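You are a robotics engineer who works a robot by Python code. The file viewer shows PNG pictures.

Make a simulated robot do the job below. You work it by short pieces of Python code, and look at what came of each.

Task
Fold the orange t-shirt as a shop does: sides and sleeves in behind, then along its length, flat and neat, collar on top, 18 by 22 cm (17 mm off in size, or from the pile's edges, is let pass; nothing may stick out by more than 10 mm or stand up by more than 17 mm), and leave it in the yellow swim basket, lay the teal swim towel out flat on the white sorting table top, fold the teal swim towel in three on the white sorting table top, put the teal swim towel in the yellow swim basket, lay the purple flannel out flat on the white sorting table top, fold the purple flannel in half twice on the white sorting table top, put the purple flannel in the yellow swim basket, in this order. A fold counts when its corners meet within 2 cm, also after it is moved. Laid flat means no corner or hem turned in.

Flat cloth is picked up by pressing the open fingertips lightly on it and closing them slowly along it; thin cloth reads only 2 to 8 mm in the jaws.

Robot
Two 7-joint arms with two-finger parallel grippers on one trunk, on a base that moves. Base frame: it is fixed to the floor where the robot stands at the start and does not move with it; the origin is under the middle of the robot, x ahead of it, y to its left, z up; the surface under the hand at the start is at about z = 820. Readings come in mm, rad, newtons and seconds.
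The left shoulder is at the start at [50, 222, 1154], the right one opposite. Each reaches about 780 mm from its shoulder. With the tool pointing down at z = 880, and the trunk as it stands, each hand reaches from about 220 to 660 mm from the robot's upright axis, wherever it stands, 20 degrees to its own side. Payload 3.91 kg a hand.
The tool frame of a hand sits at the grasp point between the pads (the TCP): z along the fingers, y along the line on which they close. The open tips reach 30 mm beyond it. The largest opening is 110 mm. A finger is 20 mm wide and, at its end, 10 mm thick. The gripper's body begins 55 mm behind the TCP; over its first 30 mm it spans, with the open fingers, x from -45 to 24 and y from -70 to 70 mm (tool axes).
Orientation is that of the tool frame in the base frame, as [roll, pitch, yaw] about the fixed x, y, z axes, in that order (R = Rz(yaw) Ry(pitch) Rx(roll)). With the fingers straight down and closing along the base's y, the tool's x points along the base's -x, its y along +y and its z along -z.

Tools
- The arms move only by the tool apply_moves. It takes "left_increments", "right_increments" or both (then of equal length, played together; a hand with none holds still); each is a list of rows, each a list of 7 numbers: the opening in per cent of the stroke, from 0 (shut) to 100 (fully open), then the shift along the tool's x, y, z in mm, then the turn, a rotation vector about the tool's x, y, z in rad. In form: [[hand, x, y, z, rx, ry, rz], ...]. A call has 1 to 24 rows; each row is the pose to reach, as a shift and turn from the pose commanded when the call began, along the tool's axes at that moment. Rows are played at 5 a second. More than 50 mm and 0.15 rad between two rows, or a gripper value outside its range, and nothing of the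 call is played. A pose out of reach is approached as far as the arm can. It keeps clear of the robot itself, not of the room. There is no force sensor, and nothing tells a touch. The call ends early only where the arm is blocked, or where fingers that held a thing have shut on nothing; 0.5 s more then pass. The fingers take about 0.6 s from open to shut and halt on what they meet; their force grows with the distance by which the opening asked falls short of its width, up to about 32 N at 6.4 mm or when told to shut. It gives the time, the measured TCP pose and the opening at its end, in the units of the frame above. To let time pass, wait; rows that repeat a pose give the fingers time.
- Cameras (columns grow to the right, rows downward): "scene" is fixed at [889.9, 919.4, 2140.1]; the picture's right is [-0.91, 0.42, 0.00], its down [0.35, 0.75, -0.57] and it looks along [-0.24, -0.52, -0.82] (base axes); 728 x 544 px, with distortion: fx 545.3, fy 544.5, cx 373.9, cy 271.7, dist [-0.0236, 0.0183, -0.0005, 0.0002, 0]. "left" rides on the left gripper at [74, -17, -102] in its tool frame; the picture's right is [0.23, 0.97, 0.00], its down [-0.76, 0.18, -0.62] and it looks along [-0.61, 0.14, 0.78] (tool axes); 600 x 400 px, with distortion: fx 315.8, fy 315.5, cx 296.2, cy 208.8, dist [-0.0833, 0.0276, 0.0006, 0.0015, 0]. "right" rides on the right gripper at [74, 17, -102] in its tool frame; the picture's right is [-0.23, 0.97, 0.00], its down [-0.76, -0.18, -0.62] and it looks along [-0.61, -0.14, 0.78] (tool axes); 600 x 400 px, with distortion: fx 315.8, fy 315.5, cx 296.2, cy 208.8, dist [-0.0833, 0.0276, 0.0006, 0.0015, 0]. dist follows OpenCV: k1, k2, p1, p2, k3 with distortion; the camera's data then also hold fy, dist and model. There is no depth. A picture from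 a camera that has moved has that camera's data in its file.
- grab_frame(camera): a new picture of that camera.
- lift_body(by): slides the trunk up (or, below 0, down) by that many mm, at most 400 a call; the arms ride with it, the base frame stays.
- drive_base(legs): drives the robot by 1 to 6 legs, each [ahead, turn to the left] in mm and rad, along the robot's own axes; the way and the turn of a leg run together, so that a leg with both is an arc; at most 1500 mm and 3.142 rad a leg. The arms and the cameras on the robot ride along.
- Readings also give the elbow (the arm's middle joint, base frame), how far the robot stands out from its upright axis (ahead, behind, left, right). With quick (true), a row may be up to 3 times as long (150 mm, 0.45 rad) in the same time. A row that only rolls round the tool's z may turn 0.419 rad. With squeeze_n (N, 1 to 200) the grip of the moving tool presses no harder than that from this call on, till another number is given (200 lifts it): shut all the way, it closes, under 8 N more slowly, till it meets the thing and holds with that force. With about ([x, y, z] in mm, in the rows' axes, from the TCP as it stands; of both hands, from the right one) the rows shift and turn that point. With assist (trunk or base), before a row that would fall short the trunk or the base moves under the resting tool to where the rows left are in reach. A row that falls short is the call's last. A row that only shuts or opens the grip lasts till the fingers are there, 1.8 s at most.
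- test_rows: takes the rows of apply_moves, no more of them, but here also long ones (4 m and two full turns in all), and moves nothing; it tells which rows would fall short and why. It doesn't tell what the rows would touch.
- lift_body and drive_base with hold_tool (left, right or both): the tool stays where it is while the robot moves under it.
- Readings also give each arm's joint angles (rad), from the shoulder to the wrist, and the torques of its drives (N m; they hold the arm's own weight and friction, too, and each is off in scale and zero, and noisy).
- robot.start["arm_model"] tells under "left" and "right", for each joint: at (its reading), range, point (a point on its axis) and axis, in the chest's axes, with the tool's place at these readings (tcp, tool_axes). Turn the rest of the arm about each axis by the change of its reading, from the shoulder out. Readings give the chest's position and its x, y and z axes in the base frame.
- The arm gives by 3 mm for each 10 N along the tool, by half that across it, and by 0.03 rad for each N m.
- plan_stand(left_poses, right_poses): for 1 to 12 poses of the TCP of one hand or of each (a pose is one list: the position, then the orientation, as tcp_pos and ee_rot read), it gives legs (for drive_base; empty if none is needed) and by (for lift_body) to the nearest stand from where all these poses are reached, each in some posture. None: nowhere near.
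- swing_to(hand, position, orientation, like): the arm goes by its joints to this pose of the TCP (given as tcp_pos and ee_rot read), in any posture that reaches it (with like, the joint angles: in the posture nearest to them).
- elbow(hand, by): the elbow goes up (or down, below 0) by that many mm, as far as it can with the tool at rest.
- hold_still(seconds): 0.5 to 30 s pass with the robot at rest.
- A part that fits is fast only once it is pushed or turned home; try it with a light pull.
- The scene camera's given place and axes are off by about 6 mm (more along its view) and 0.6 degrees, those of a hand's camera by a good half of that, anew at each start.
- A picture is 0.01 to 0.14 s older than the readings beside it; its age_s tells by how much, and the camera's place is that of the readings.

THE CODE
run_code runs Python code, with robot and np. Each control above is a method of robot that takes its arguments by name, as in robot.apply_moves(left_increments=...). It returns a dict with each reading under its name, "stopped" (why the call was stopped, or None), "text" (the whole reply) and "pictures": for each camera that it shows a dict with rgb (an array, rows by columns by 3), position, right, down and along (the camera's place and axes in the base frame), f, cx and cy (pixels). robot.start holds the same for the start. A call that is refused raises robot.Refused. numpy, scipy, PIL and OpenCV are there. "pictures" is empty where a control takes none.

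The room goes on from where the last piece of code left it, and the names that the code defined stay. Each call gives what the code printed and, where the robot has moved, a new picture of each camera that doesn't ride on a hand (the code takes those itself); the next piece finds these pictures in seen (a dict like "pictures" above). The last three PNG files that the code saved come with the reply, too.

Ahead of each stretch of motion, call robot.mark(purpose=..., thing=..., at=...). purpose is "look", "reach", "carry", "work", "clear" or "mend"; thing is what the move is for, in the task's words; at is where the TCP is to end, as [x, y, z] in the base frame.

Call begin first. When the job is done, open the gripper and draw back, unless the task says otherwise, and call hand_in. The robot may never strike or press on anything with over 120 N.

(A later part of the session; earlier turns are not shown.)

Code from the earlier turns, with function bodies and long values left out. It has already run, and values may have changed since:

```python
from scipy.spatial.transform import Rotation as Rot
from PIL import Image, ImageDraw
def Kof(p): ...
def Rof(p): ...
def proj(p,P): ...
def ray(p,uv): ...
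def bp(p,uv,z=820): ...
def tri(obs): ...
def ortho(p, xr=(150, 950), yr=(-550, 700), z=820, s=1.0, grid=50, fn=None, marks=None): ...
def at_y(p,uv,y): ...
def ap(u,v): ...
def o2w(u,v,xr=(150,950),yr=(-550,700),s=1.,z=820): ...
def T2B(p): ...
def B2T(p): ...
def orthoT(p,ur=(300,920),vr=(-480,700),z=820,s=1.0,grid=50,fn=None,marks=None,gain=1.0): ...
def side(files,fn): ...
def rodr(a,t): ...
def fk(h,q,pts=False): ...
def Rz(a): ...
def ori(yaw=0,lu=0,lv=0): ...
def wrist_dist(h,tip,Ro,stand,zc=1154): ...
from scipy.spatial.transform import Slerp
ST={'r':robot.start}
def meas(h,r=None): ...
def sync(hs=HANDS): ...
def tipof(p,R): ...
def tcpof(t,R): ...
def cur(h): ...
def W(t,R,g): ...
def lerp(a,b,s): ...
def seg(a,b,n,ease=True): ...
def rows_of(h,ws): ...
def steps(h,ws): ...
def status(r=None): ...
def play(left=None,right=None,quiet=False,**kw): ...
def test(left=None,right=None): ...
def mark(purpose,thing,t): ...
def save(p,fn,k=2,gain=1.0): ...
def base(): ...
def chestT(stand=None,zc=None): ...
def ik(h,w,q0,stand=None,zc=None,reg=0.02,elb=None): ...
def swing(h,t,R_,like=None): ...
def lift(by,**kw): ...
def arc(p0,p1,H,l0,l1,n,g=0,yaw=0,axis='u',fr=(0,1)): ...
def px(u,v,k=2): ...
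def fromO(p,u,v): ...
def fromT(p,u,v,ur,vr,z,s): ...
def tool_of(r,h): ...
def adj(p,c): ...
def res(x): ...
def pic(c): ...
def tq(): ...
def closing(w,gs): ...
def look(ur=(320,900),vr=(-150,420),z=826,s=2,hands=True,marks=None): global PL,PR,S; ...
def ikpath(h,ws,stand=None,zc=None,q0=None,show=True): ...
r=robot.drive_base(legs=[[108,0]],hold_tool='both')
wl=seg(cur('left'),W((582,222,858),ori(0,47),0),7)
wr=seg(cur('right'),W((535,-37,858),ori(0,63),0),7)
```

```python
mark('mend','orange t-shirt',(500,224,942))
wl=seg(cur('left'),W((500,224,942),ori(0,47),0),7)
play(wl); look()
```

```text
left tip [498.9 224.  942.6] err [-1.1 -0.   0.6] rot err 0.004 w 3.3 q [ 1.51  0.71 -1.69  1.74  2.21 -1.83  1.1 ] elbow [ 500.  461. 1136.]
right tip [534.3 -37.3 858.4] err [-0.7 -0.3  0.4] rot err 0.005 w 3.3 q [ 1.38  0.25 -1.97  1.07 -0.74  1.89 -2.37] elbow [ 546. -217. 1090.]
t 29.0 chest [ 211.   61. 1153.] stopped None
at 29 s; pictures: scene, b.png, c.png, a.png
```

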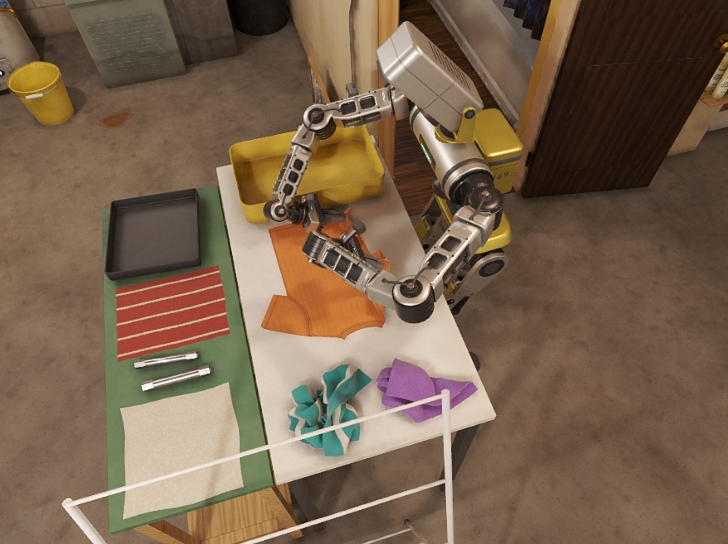

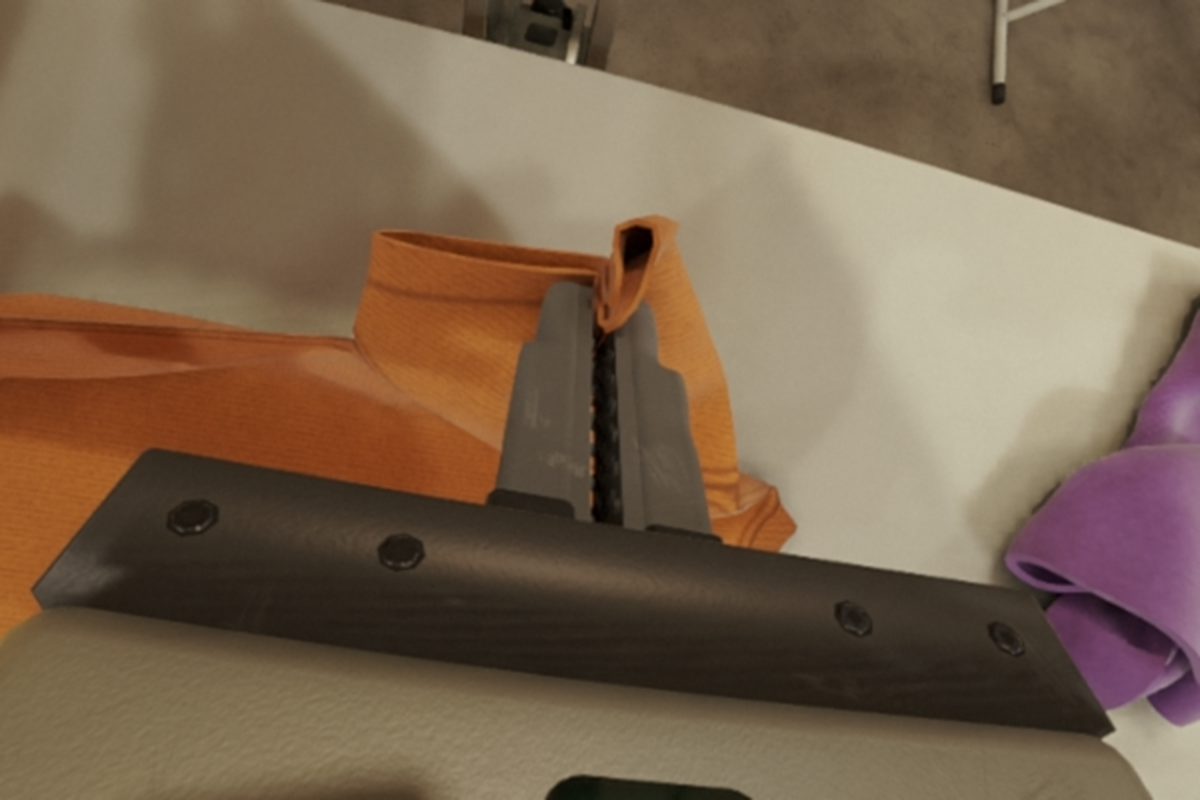

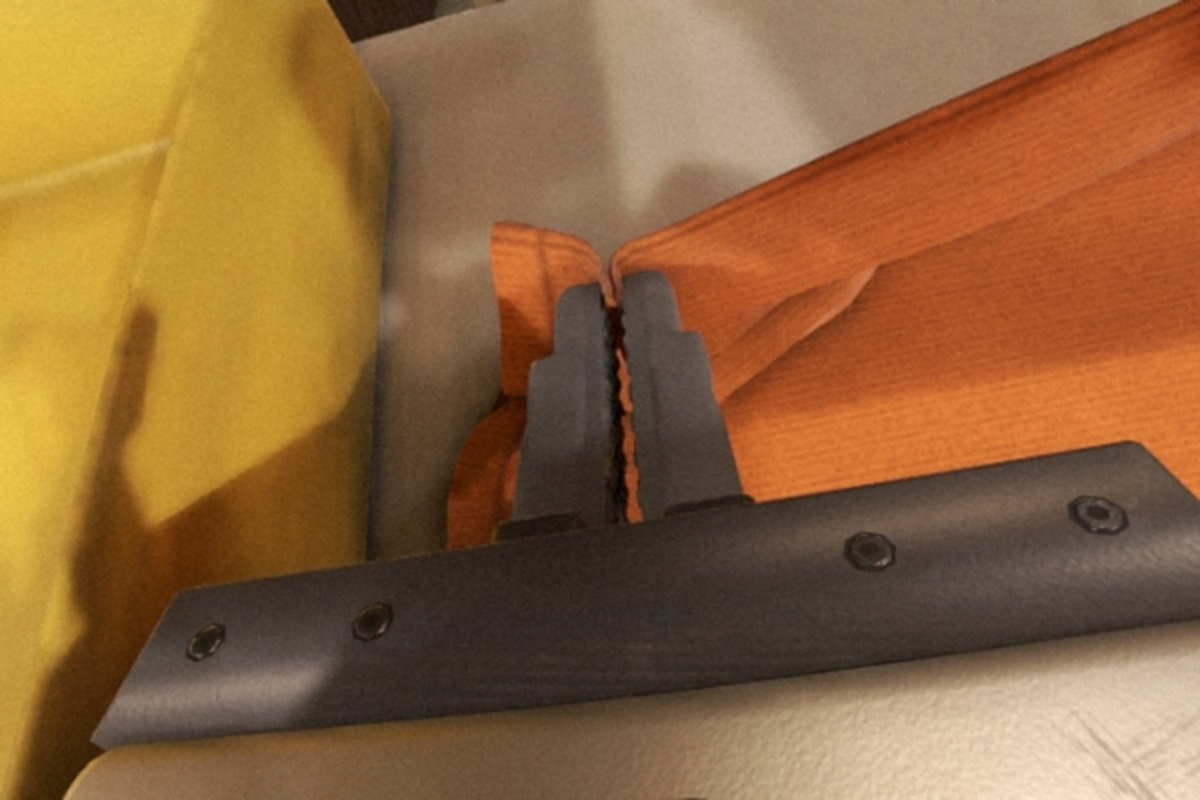

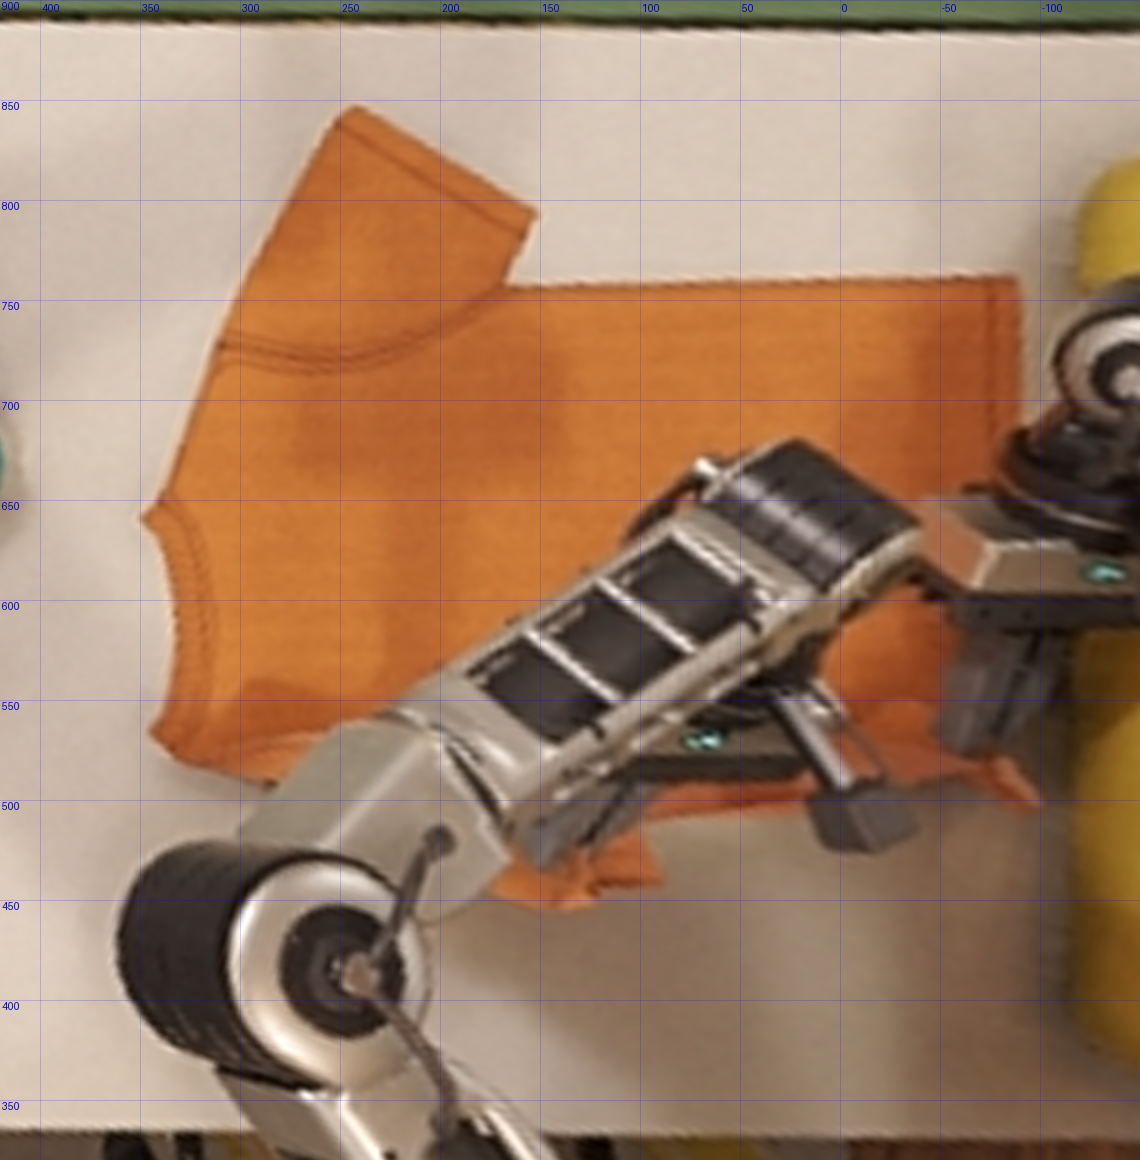

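```python
play(seg(cur('left'),W((462,234,918),ori(0,50),0),4)); look()
```

```text
left tip [461.5 233.6 918.3] err [-0.5 -0.4  0.3] rot err 0.008 w 3.3 q [ 1.46  0.78 -1.74  1.86  2.19 -1.76  1.11] elbow [ 487.  477. 1125.]
right tip [534.1 -36.9 858.4] err [-0.9  0.1  0.4] rot err 0.005 w 3.3 q [ 1.38  0.25 -1.97  1.07 -0.74  1.89 -2.37] elbow [ 546. -217. 1089.]
t 30.4 chest [ 211.   61. 1153.] stopped None
at 30 s; pictures: scene, b.png, c.png, a.png
```

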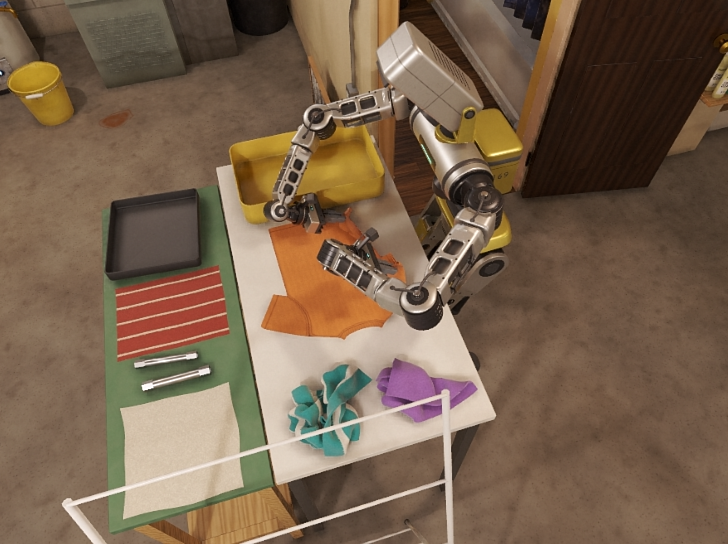

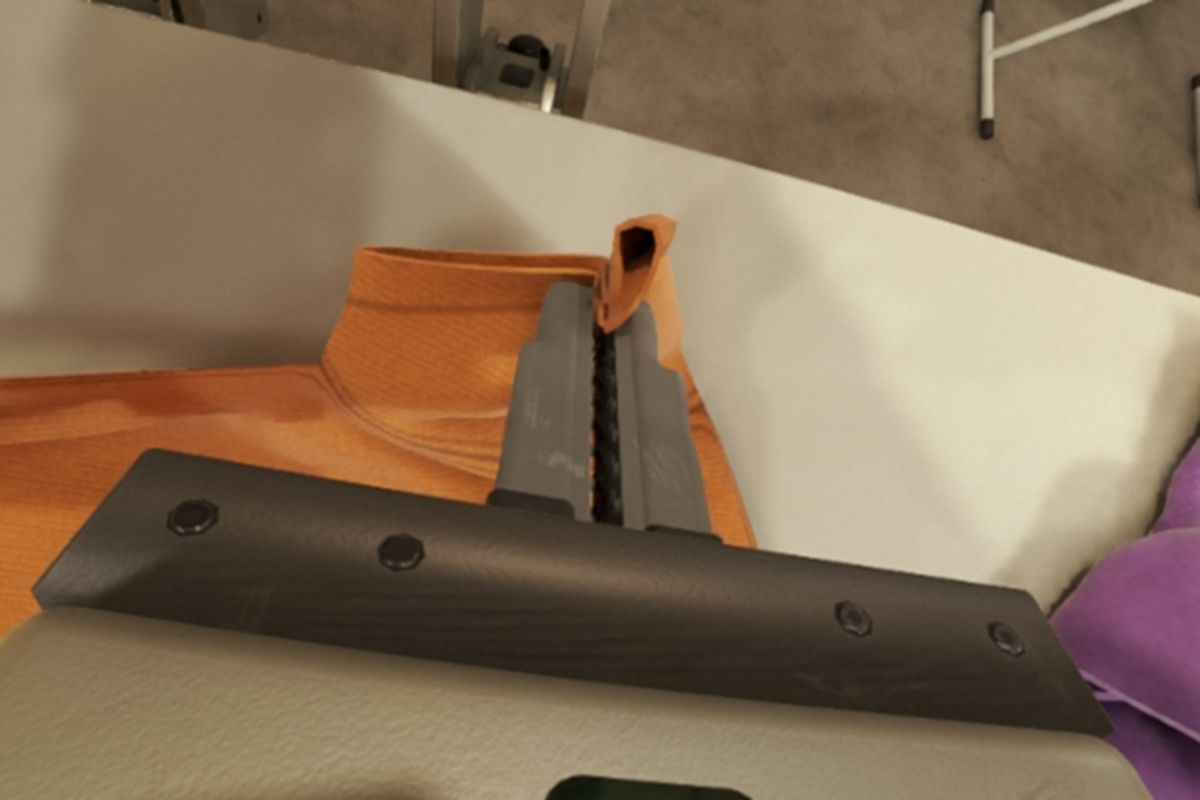

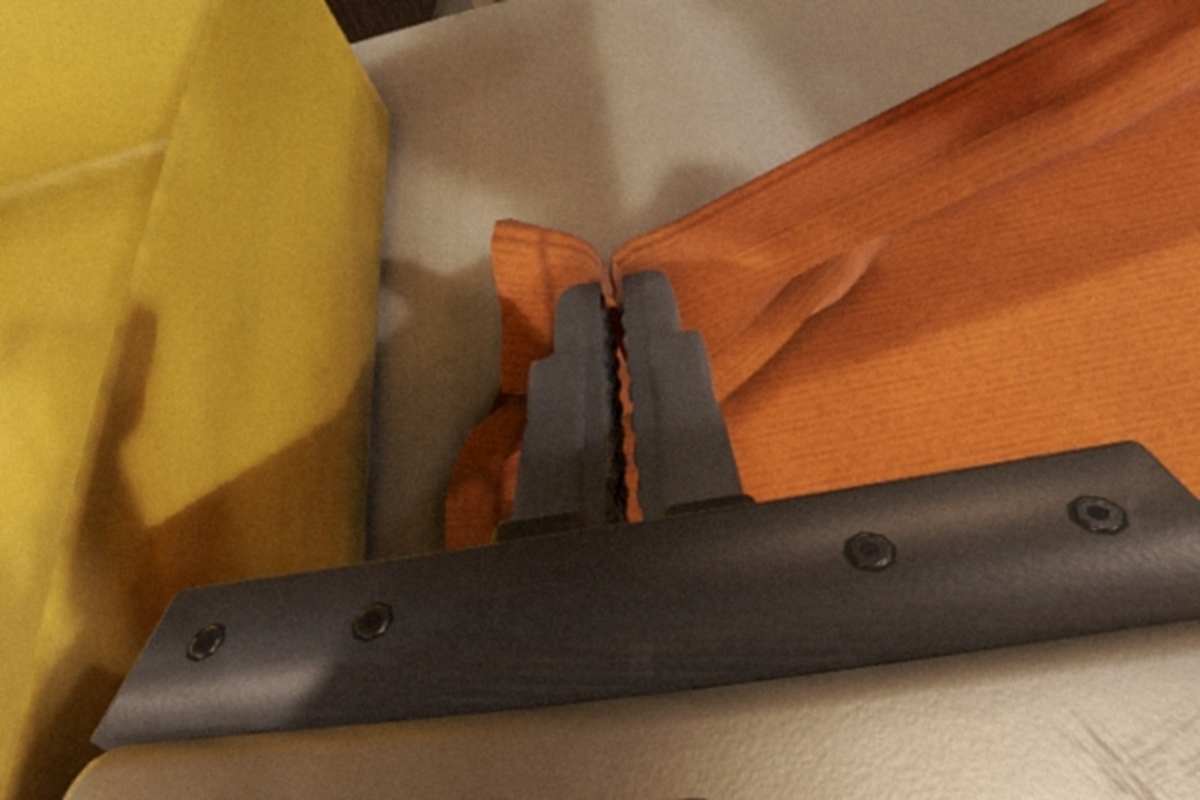

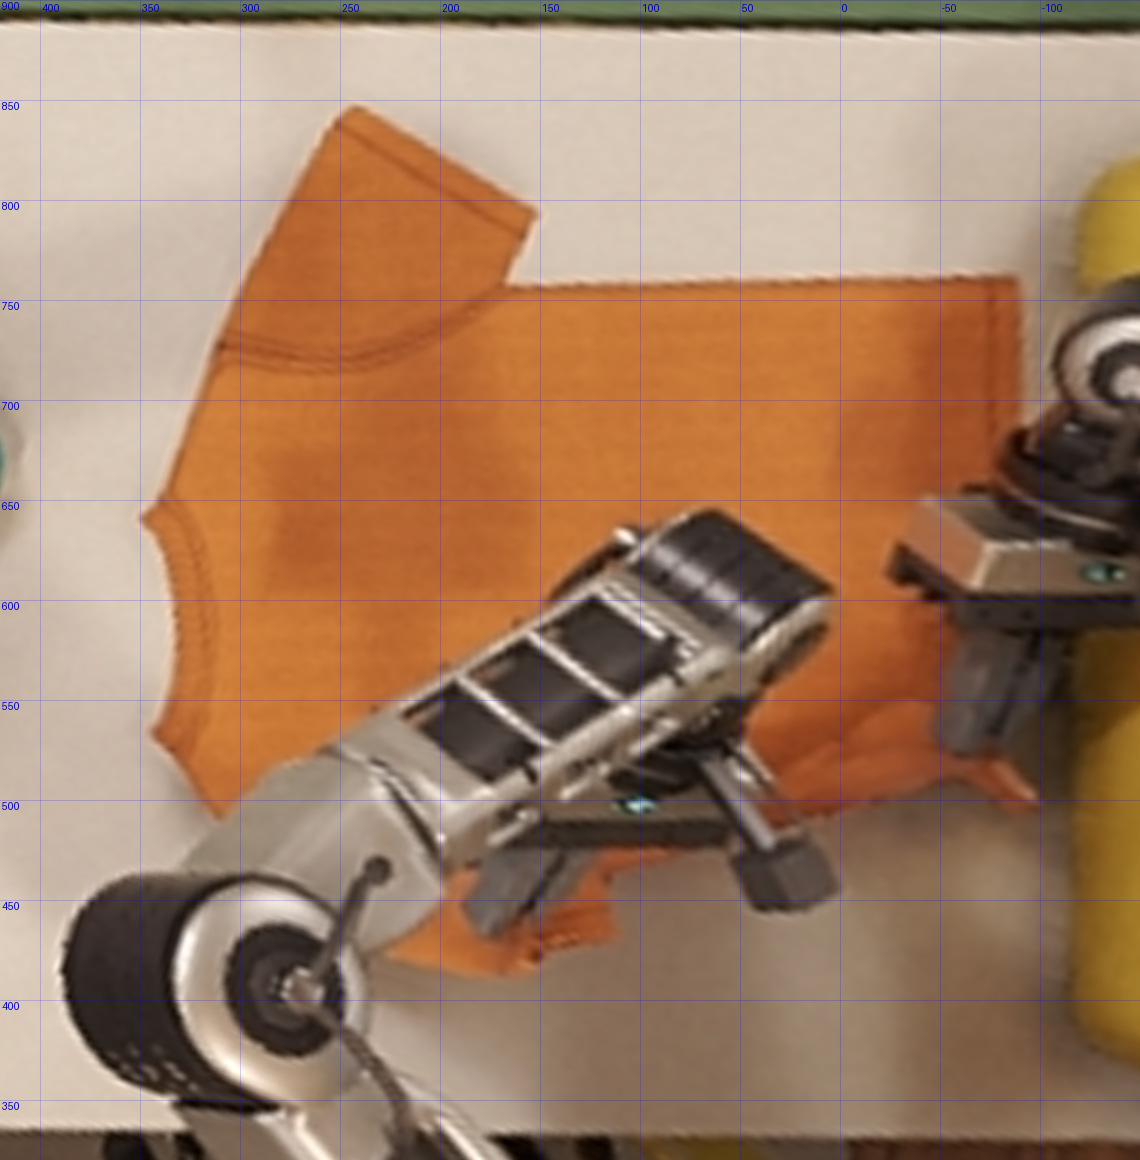

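```python
for l in (55,62,70,78):
    w=[W((520,236,905),ori(0,(50+l)/2),0),W((562,236,868),ori(0,l),0)]
    print(l,end=' '); test(w)
ikpath('left',[W((520,236,905),ori(0,60),0),W((562,236,868),ori(0,70),0),W((562,236,868),ori(0,78),0)]);
```

```text
55 every row is in reach
62 every row is in reach
70 every row is in reach
78 left hand would fall short: row 2 (row 2: joint 3, 6 at its end (1 is at the shoulder); short by 20.0 mm and 0.087 rad; no clear posture reaches the last pose from here; it does with the base 100.0 mm ahead and 0.0 to the left; it does with the tool turned by [-0.035, -0.262, 0.0] rad about the base axes; with assist the robot looks for a place from which the rows are in reach)
   left [520. 236. 905.] [ 1.39  0.59 -1.75  1.41  2.25 -1.97  0.9 ] 0.0 [ 516.  431. 1103.]
   left [562. 236. 868.] [ 1.52  0.15 -2.54  0.84  2.76 -2.01  0.36] 0.0 [ 556.  317. 1121.]
   left [562. 236. 868.] [ 1.51  0.16 -2.57  0.88  2.81 -2.01  0.36] 13.2 [ 556.  320. 1118.]
at 30 s; pictures: scene
```

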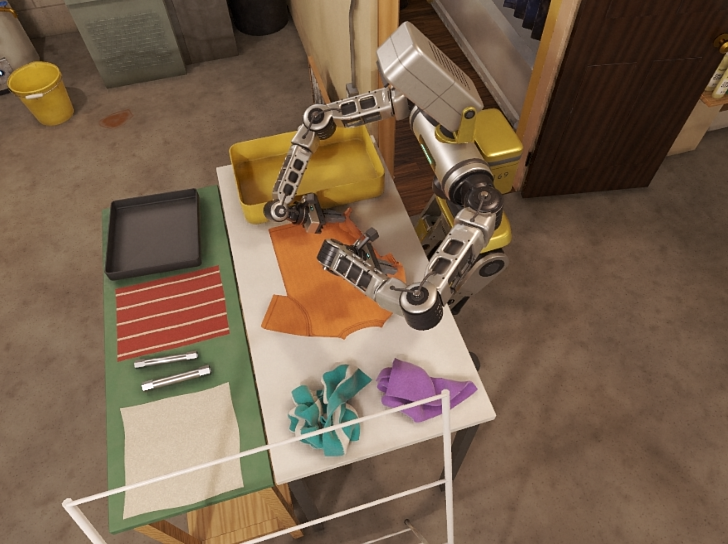

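```python
def spline(ws,n,ease=True):
    """smooth path through waypoints ws (first is the start)"""
    from scipy.interpolate import PchipInterpolator,CubicSpline
    P=np.array([w[0] for w in ws]); 
    d=[np.linalg.norm(b[0]-a[0])+200*Rot.from_matrix(a[1].T@b[1]).magnitude()+1e-3 for a,b in zip(ws,ws[1:])]
    t=np.r_[0,np.cumsum(d)]; t/=t[-1]
    ss=np.arange(1,n+1)/n
    if ease: ss=0.55*ss+0.45*(0.5-0.5*np.cos(np.pi*ss))
    ss=np.clip(ss,0,1)
    pp=PchipInterpolator(t,P)(ss); Rs=Slerp(t,Rot.from_matrix([w[1] for w in ws]))(ss).as_matrix(); gs=np.interp(ss,t,[w[2] for w in ws])
    return [W(a,b,c) for a,b,c in zip(pp,Rs,gs)]
mark('work','orange t-shirt',(566,236,868))
wl=spline([cur('left'),W((518,236,905),ori(0,59),0),W((566,236,868),ori(0,67),0)],9)
play(wl); look()
```

```text
left tip [565.5 236.4 868.1] err [-0.5  0.4  0.1] rot err 0.004 w 3.3 q [ 1.47  0.26 -2.27  0.88  2.55 -2.01  0.47] elbow [ 551.  343. 1112.]
right tip [534.4 -37.  858.5] err [-0.6  0.   0.5] rot err 0.005 w 3.3 q [ 1.38  0.24 -1.97  1.07 -0.74  1.89 -2.37] elbow [ 546. -217. 1090.]
t 32.6 chest [ 211.   61. 1154.] stopped None
at 33 s; pictures: scene, b.png, c.png, a.png
```

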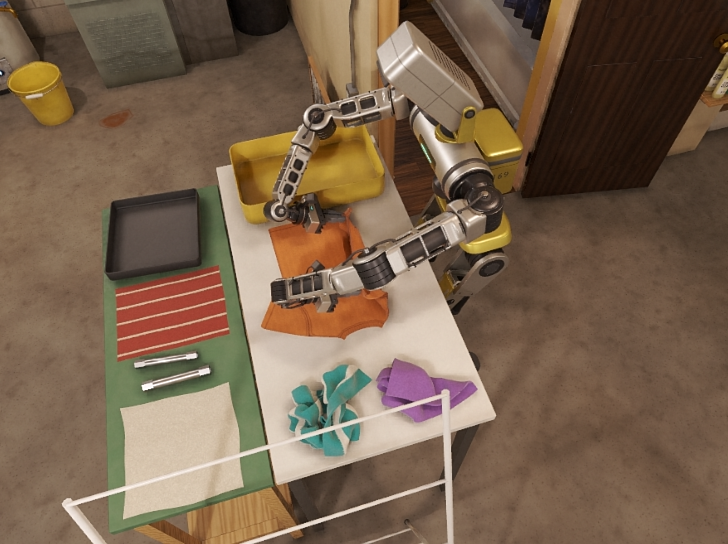

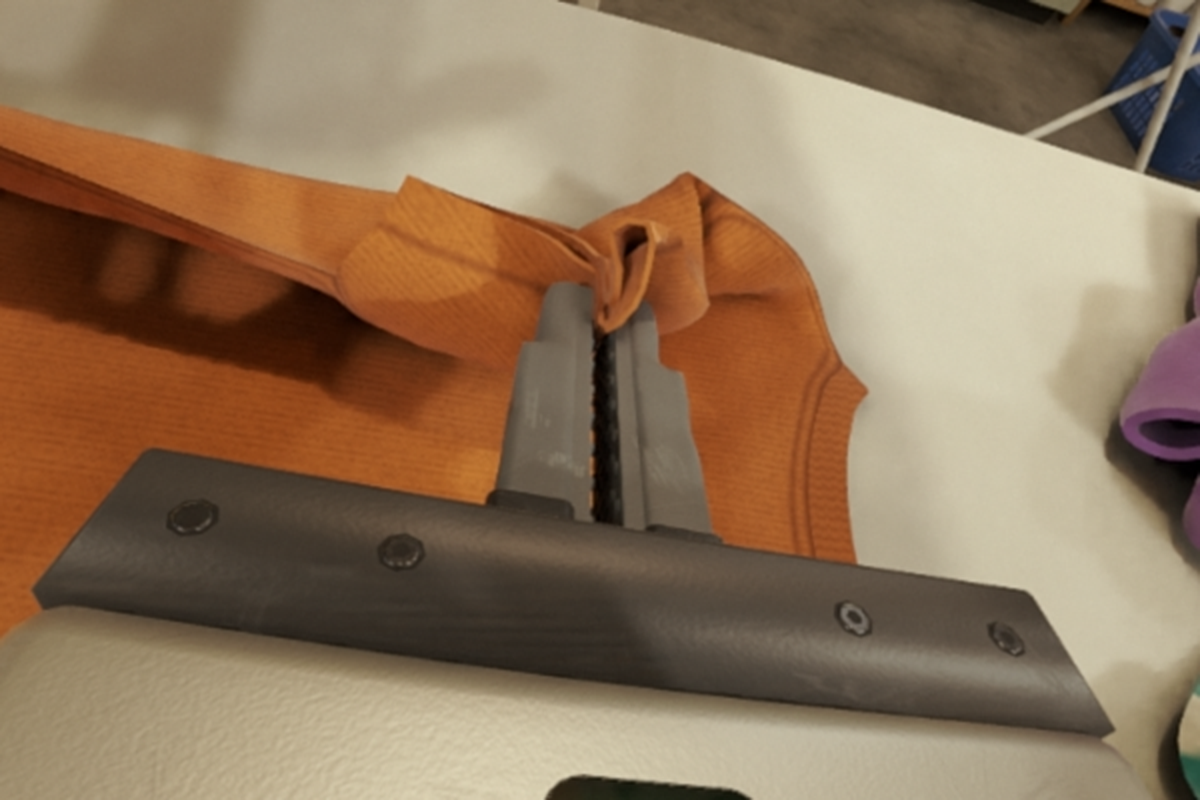

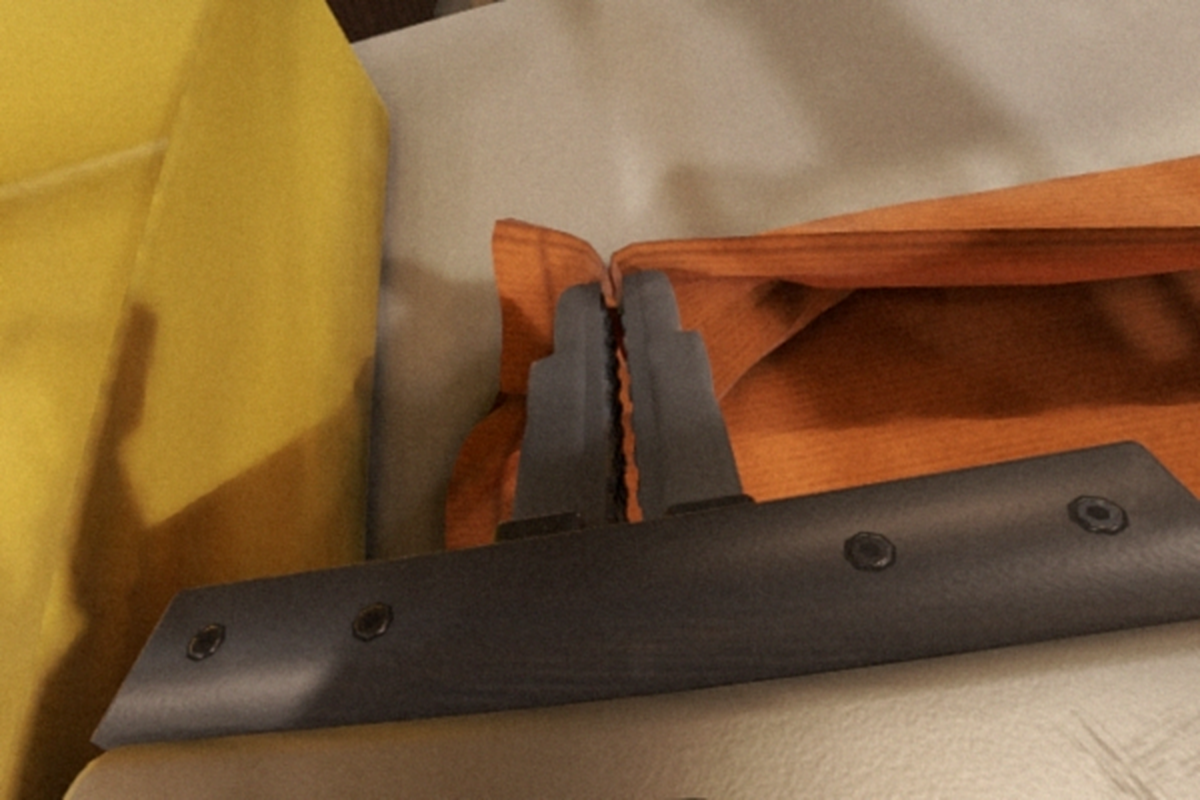

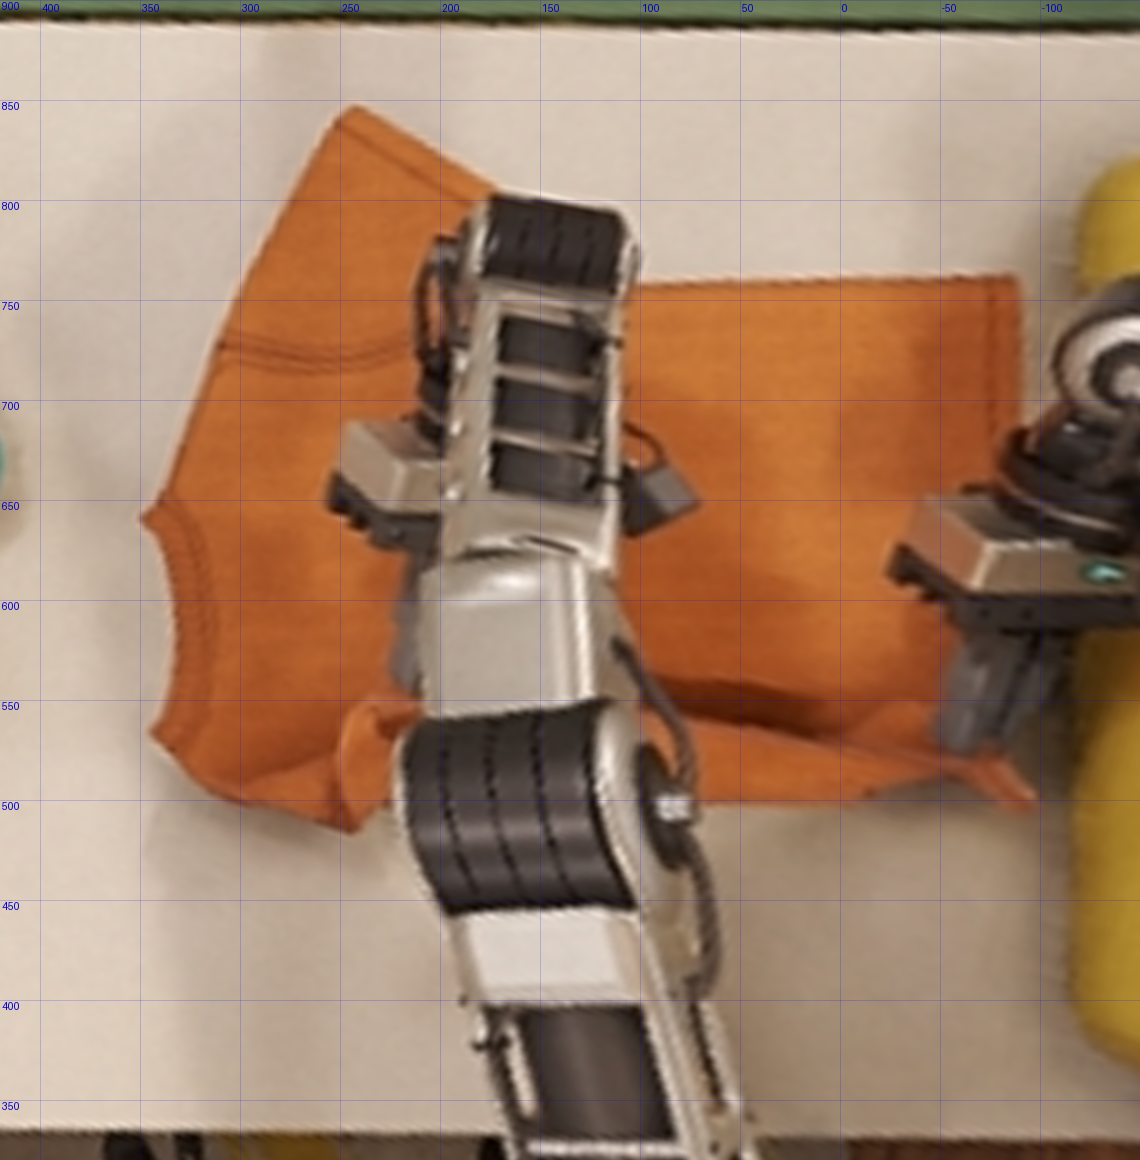

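```python
wl=seg(cur('left'),W((588,227,868),ori(0,62),0),3); wr=seg(cur('right'),W((543,-39,858),ori(0,63),0),3)
test(wl,wr)
play(wl,wr); look()
```

```text
every row is in reach
left tip [587.2 226.1 868.2] err [-0.8 -0.9  0.2] rot err 0.003 w 3.3 q [ 1.46  0.23 -2.19  0.81  2.47 -2.01  0.48] elbow [ 553.  334. 1111.]
right tip [542.8 -39.3 858.3] err [-0.2 -0.3  0.3] rot err 0.005 w 3.3 q [ 1.37  0.23 -1.96  1.01 -0.75  1.92 -2.4 ] elbow [ 547. -211. 1088.]
t 33.8 chest [ 211.   61. 1154.] stopped None
at 34 s; pictures: scene, b.png, c.png, a.png
```

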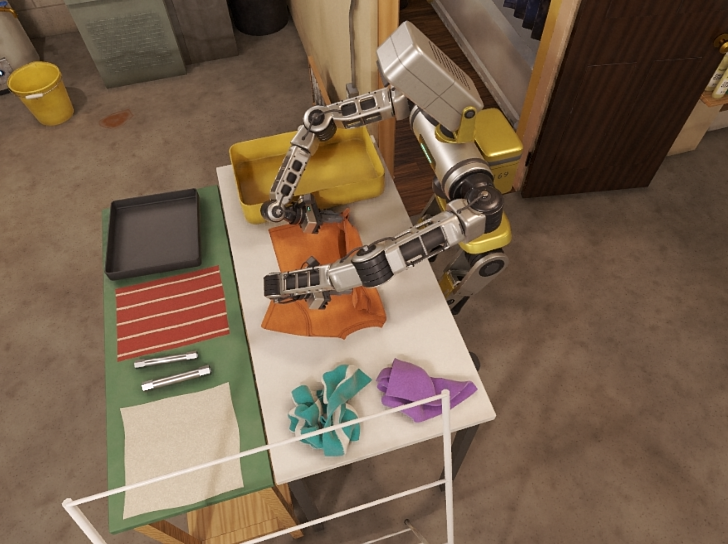

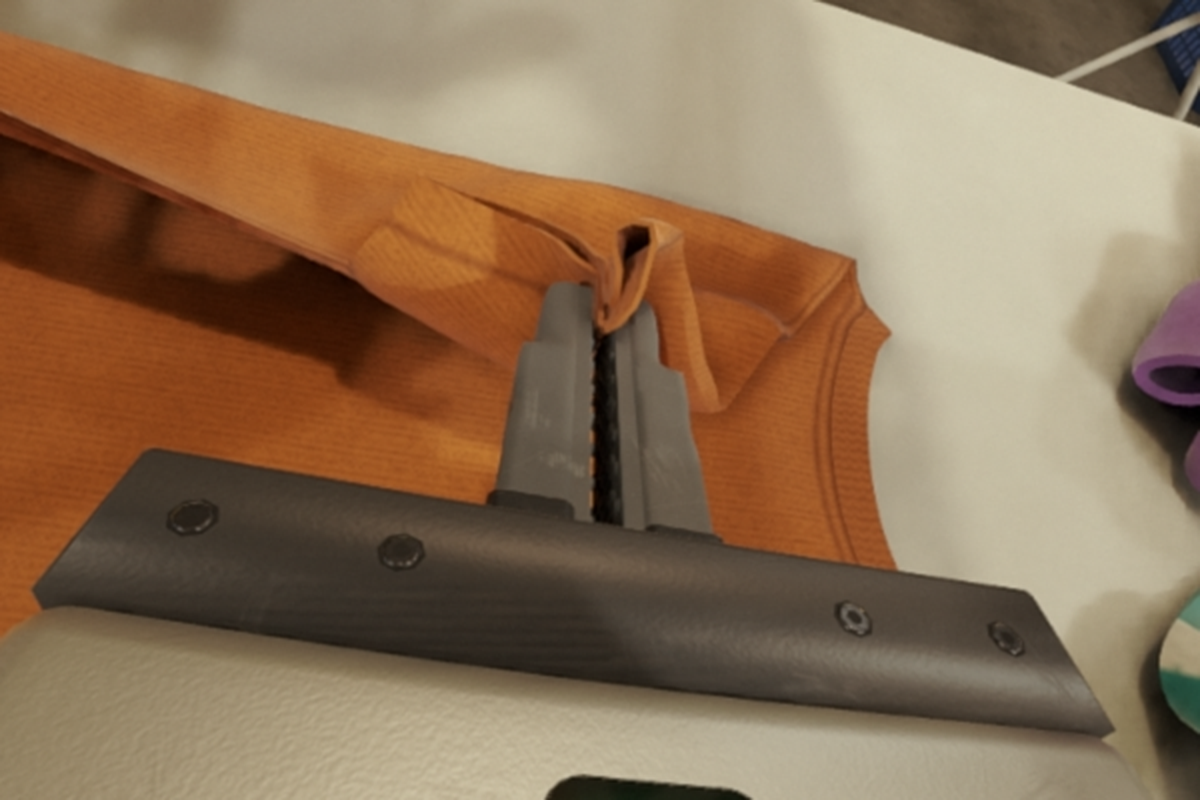

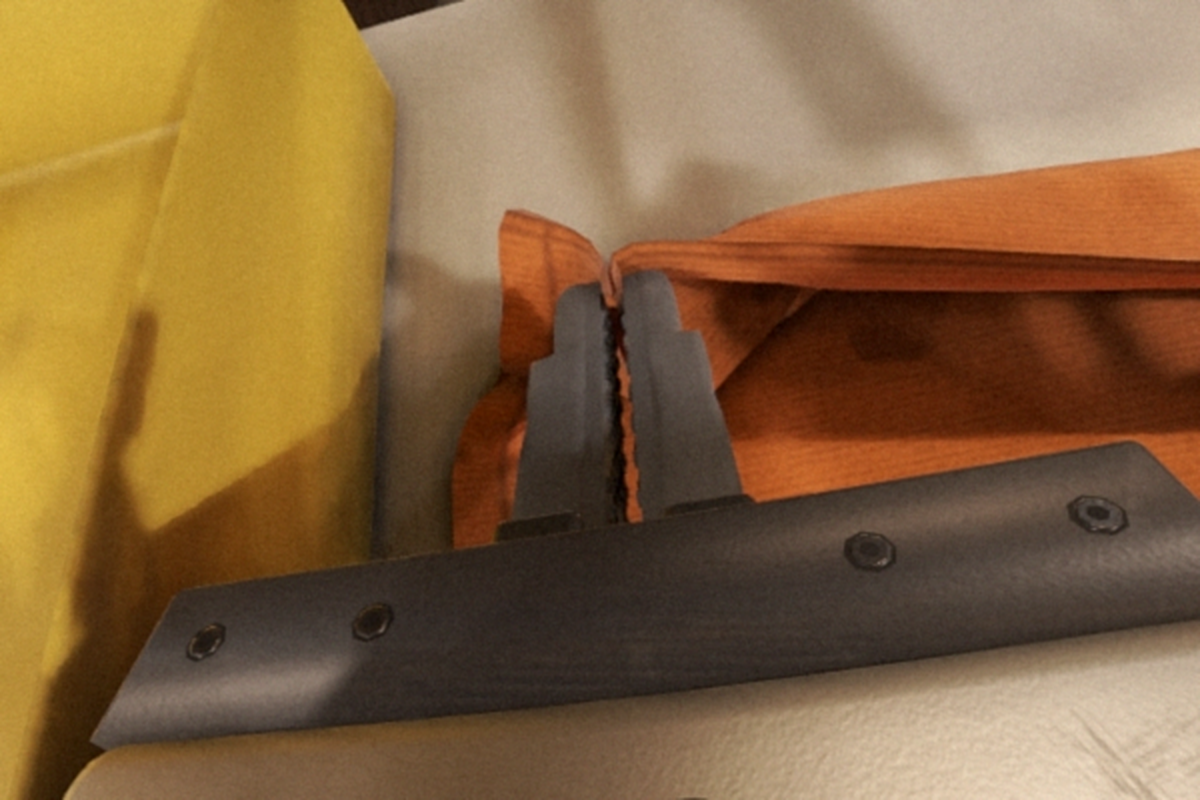

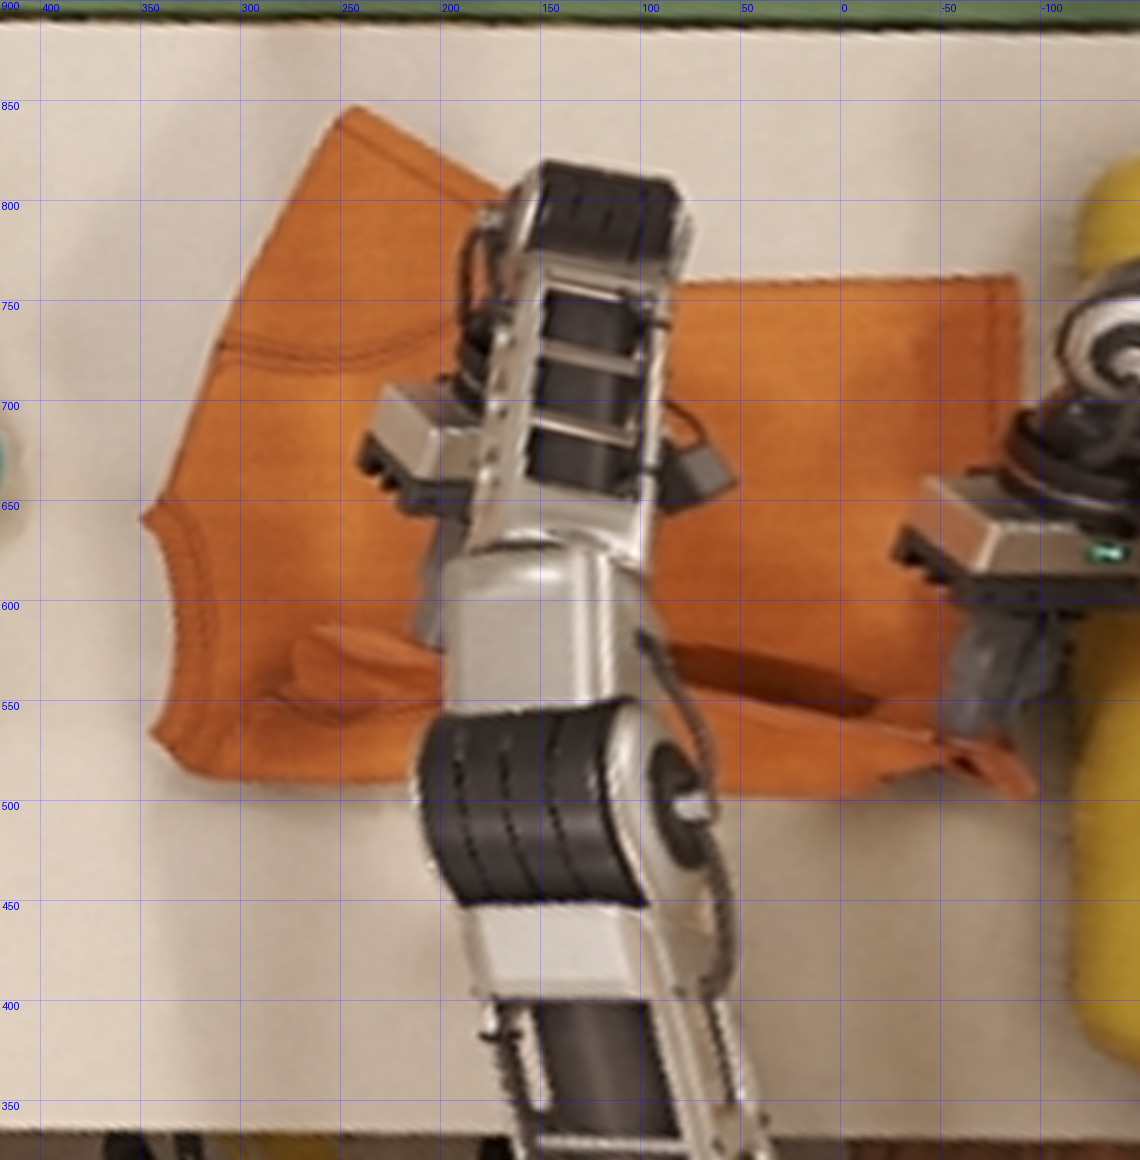

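```python
wl=[W((596,227,864),ori(0,59),0),W((607,227,857),ori(0,55),0),W((617,227,851),ori(0,52),14),W((628,227,850),ori(0,48),36),W((642,227,856),ori(0,43),42),W((660,227,872),ori(0,36),42),W((678,227,895),ori(0,29),42),W((692,227,915),ori(0,22),42),W((700,227,928),ori(0,15),42)]
wr=[W((548,-39,856),ori(0,62),0),W((555,-39,852),ori(0,60),0),W((562,-39,848),ori(0,58),14),W((572,-39,848),ori(0,54),36),W((586,-39,856),ori(0,48),42),W((604,-38,872),ori(0,41),42),W((622,-36,895),ori(0,34),42),W((638,-34,915),ori(0,27),42),W((648,-32,928),ori(0,20),42)]
test(wl,wr)
mark('clear','orange t-shirt',(700,227,928))
play(wl,wr); look()
```

```text
every row is in reach
left tip [699.2 226.6 928.5] err [-0.8 -0.4  0.5] rot err 0.008 w 42.2 q [ 1.84  0.44 -2.1   1.26  2.12 -1.47  0.67] elbow [ 532.  393. 1219.]
right tip [647.4 -32.1 928.6] err [-0.6 -0.1  0.6] rot err 0.005 w 42.5 q [ 1.76  0.36 -1.92  1.36 -1.05  1.54 -2.24] elbow [ 542. -249. 1199.]
t 36.4 chest [ 211.   61. 1153.] stopped None
at 36 s; pictures: scene, b.png, c.png, a.png
```

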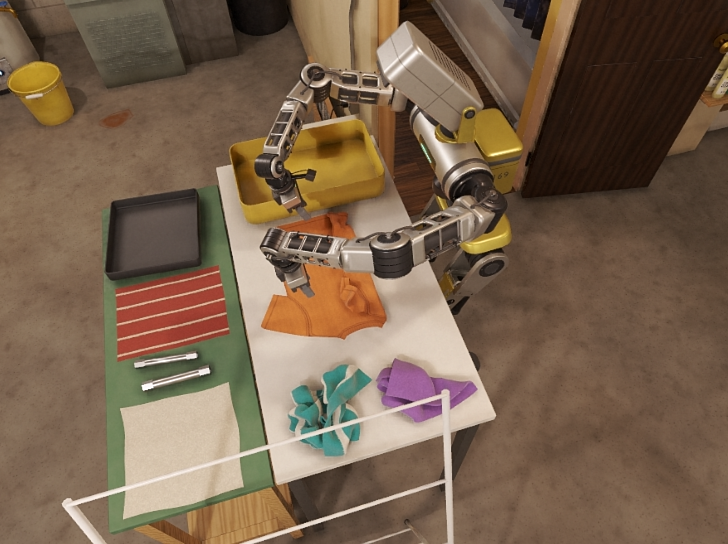

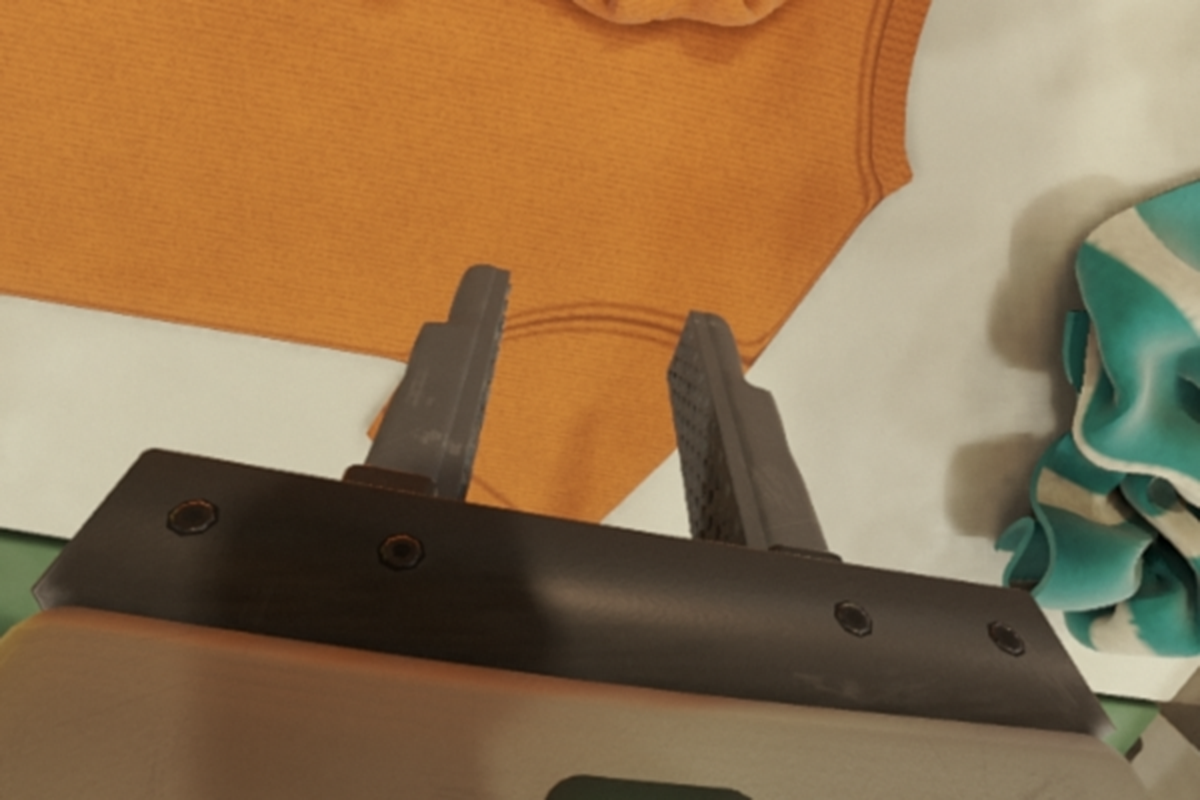

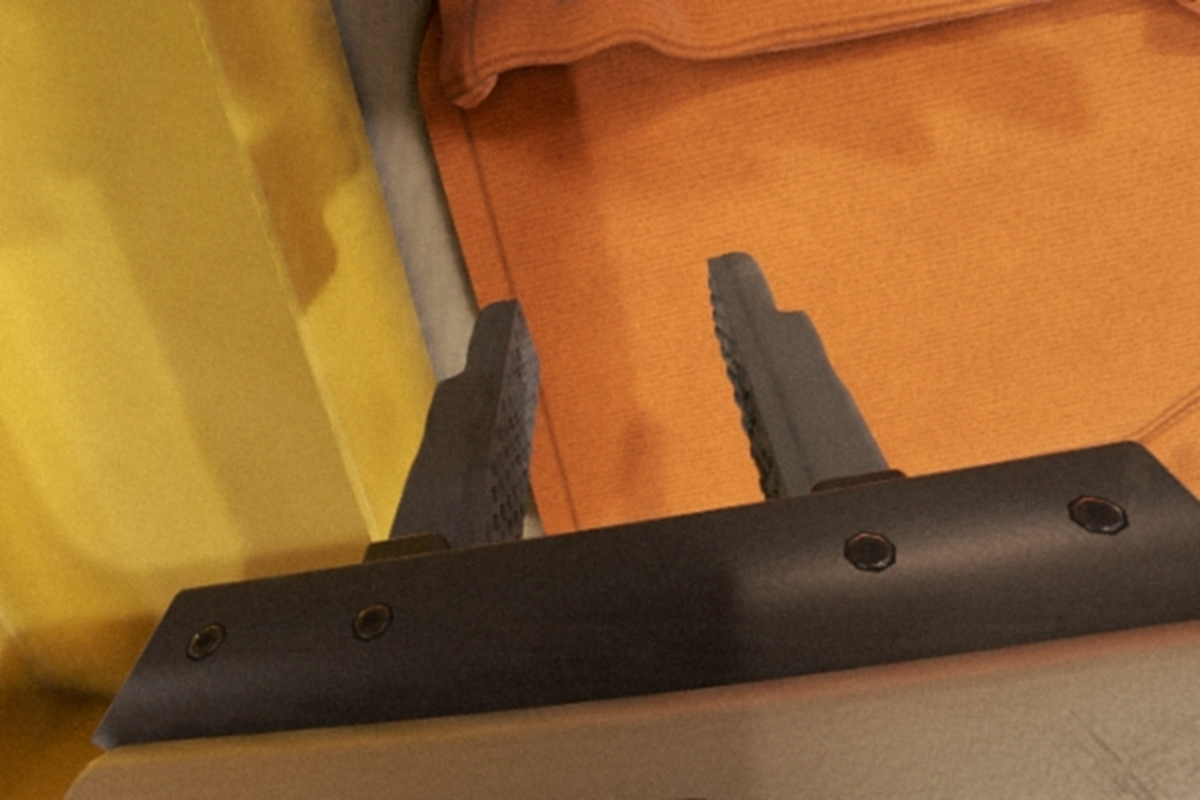

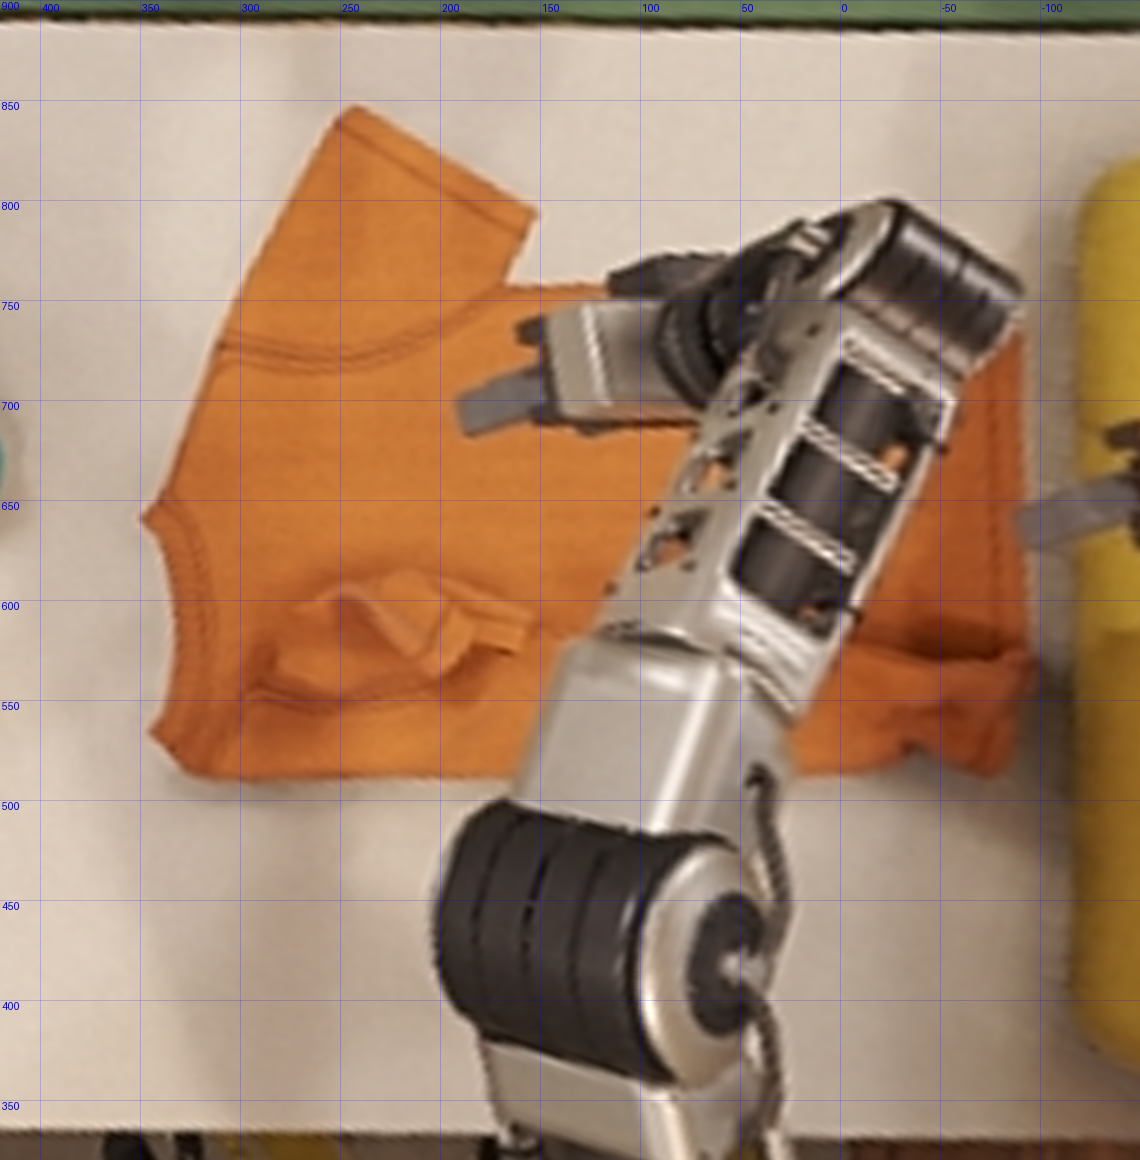

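```python
def avgpic(c,n=4):
    ps=[pic(c) for _ in range(n)]; p=dict(ps[0]); p['rgb']=np.mean([q['rgb'].astype(float) for q in ps],0).astype(np.uint8); return p
def zoom(p,box,k,fn,gain=1.0):
    Image.fromarray(np.clip(p['rgb']*gain,0,255).astype(np.uint8)).crop(box).resize(((box[2]-box[0])*k,(box[3]-box[1])*k),Image.BICUBIC).save(fn)
S=pic('scene'); zoom(S,(310,195,410,345),9,'a.png',1.2)
```

```text
at 36 s; pictures: a.png
```

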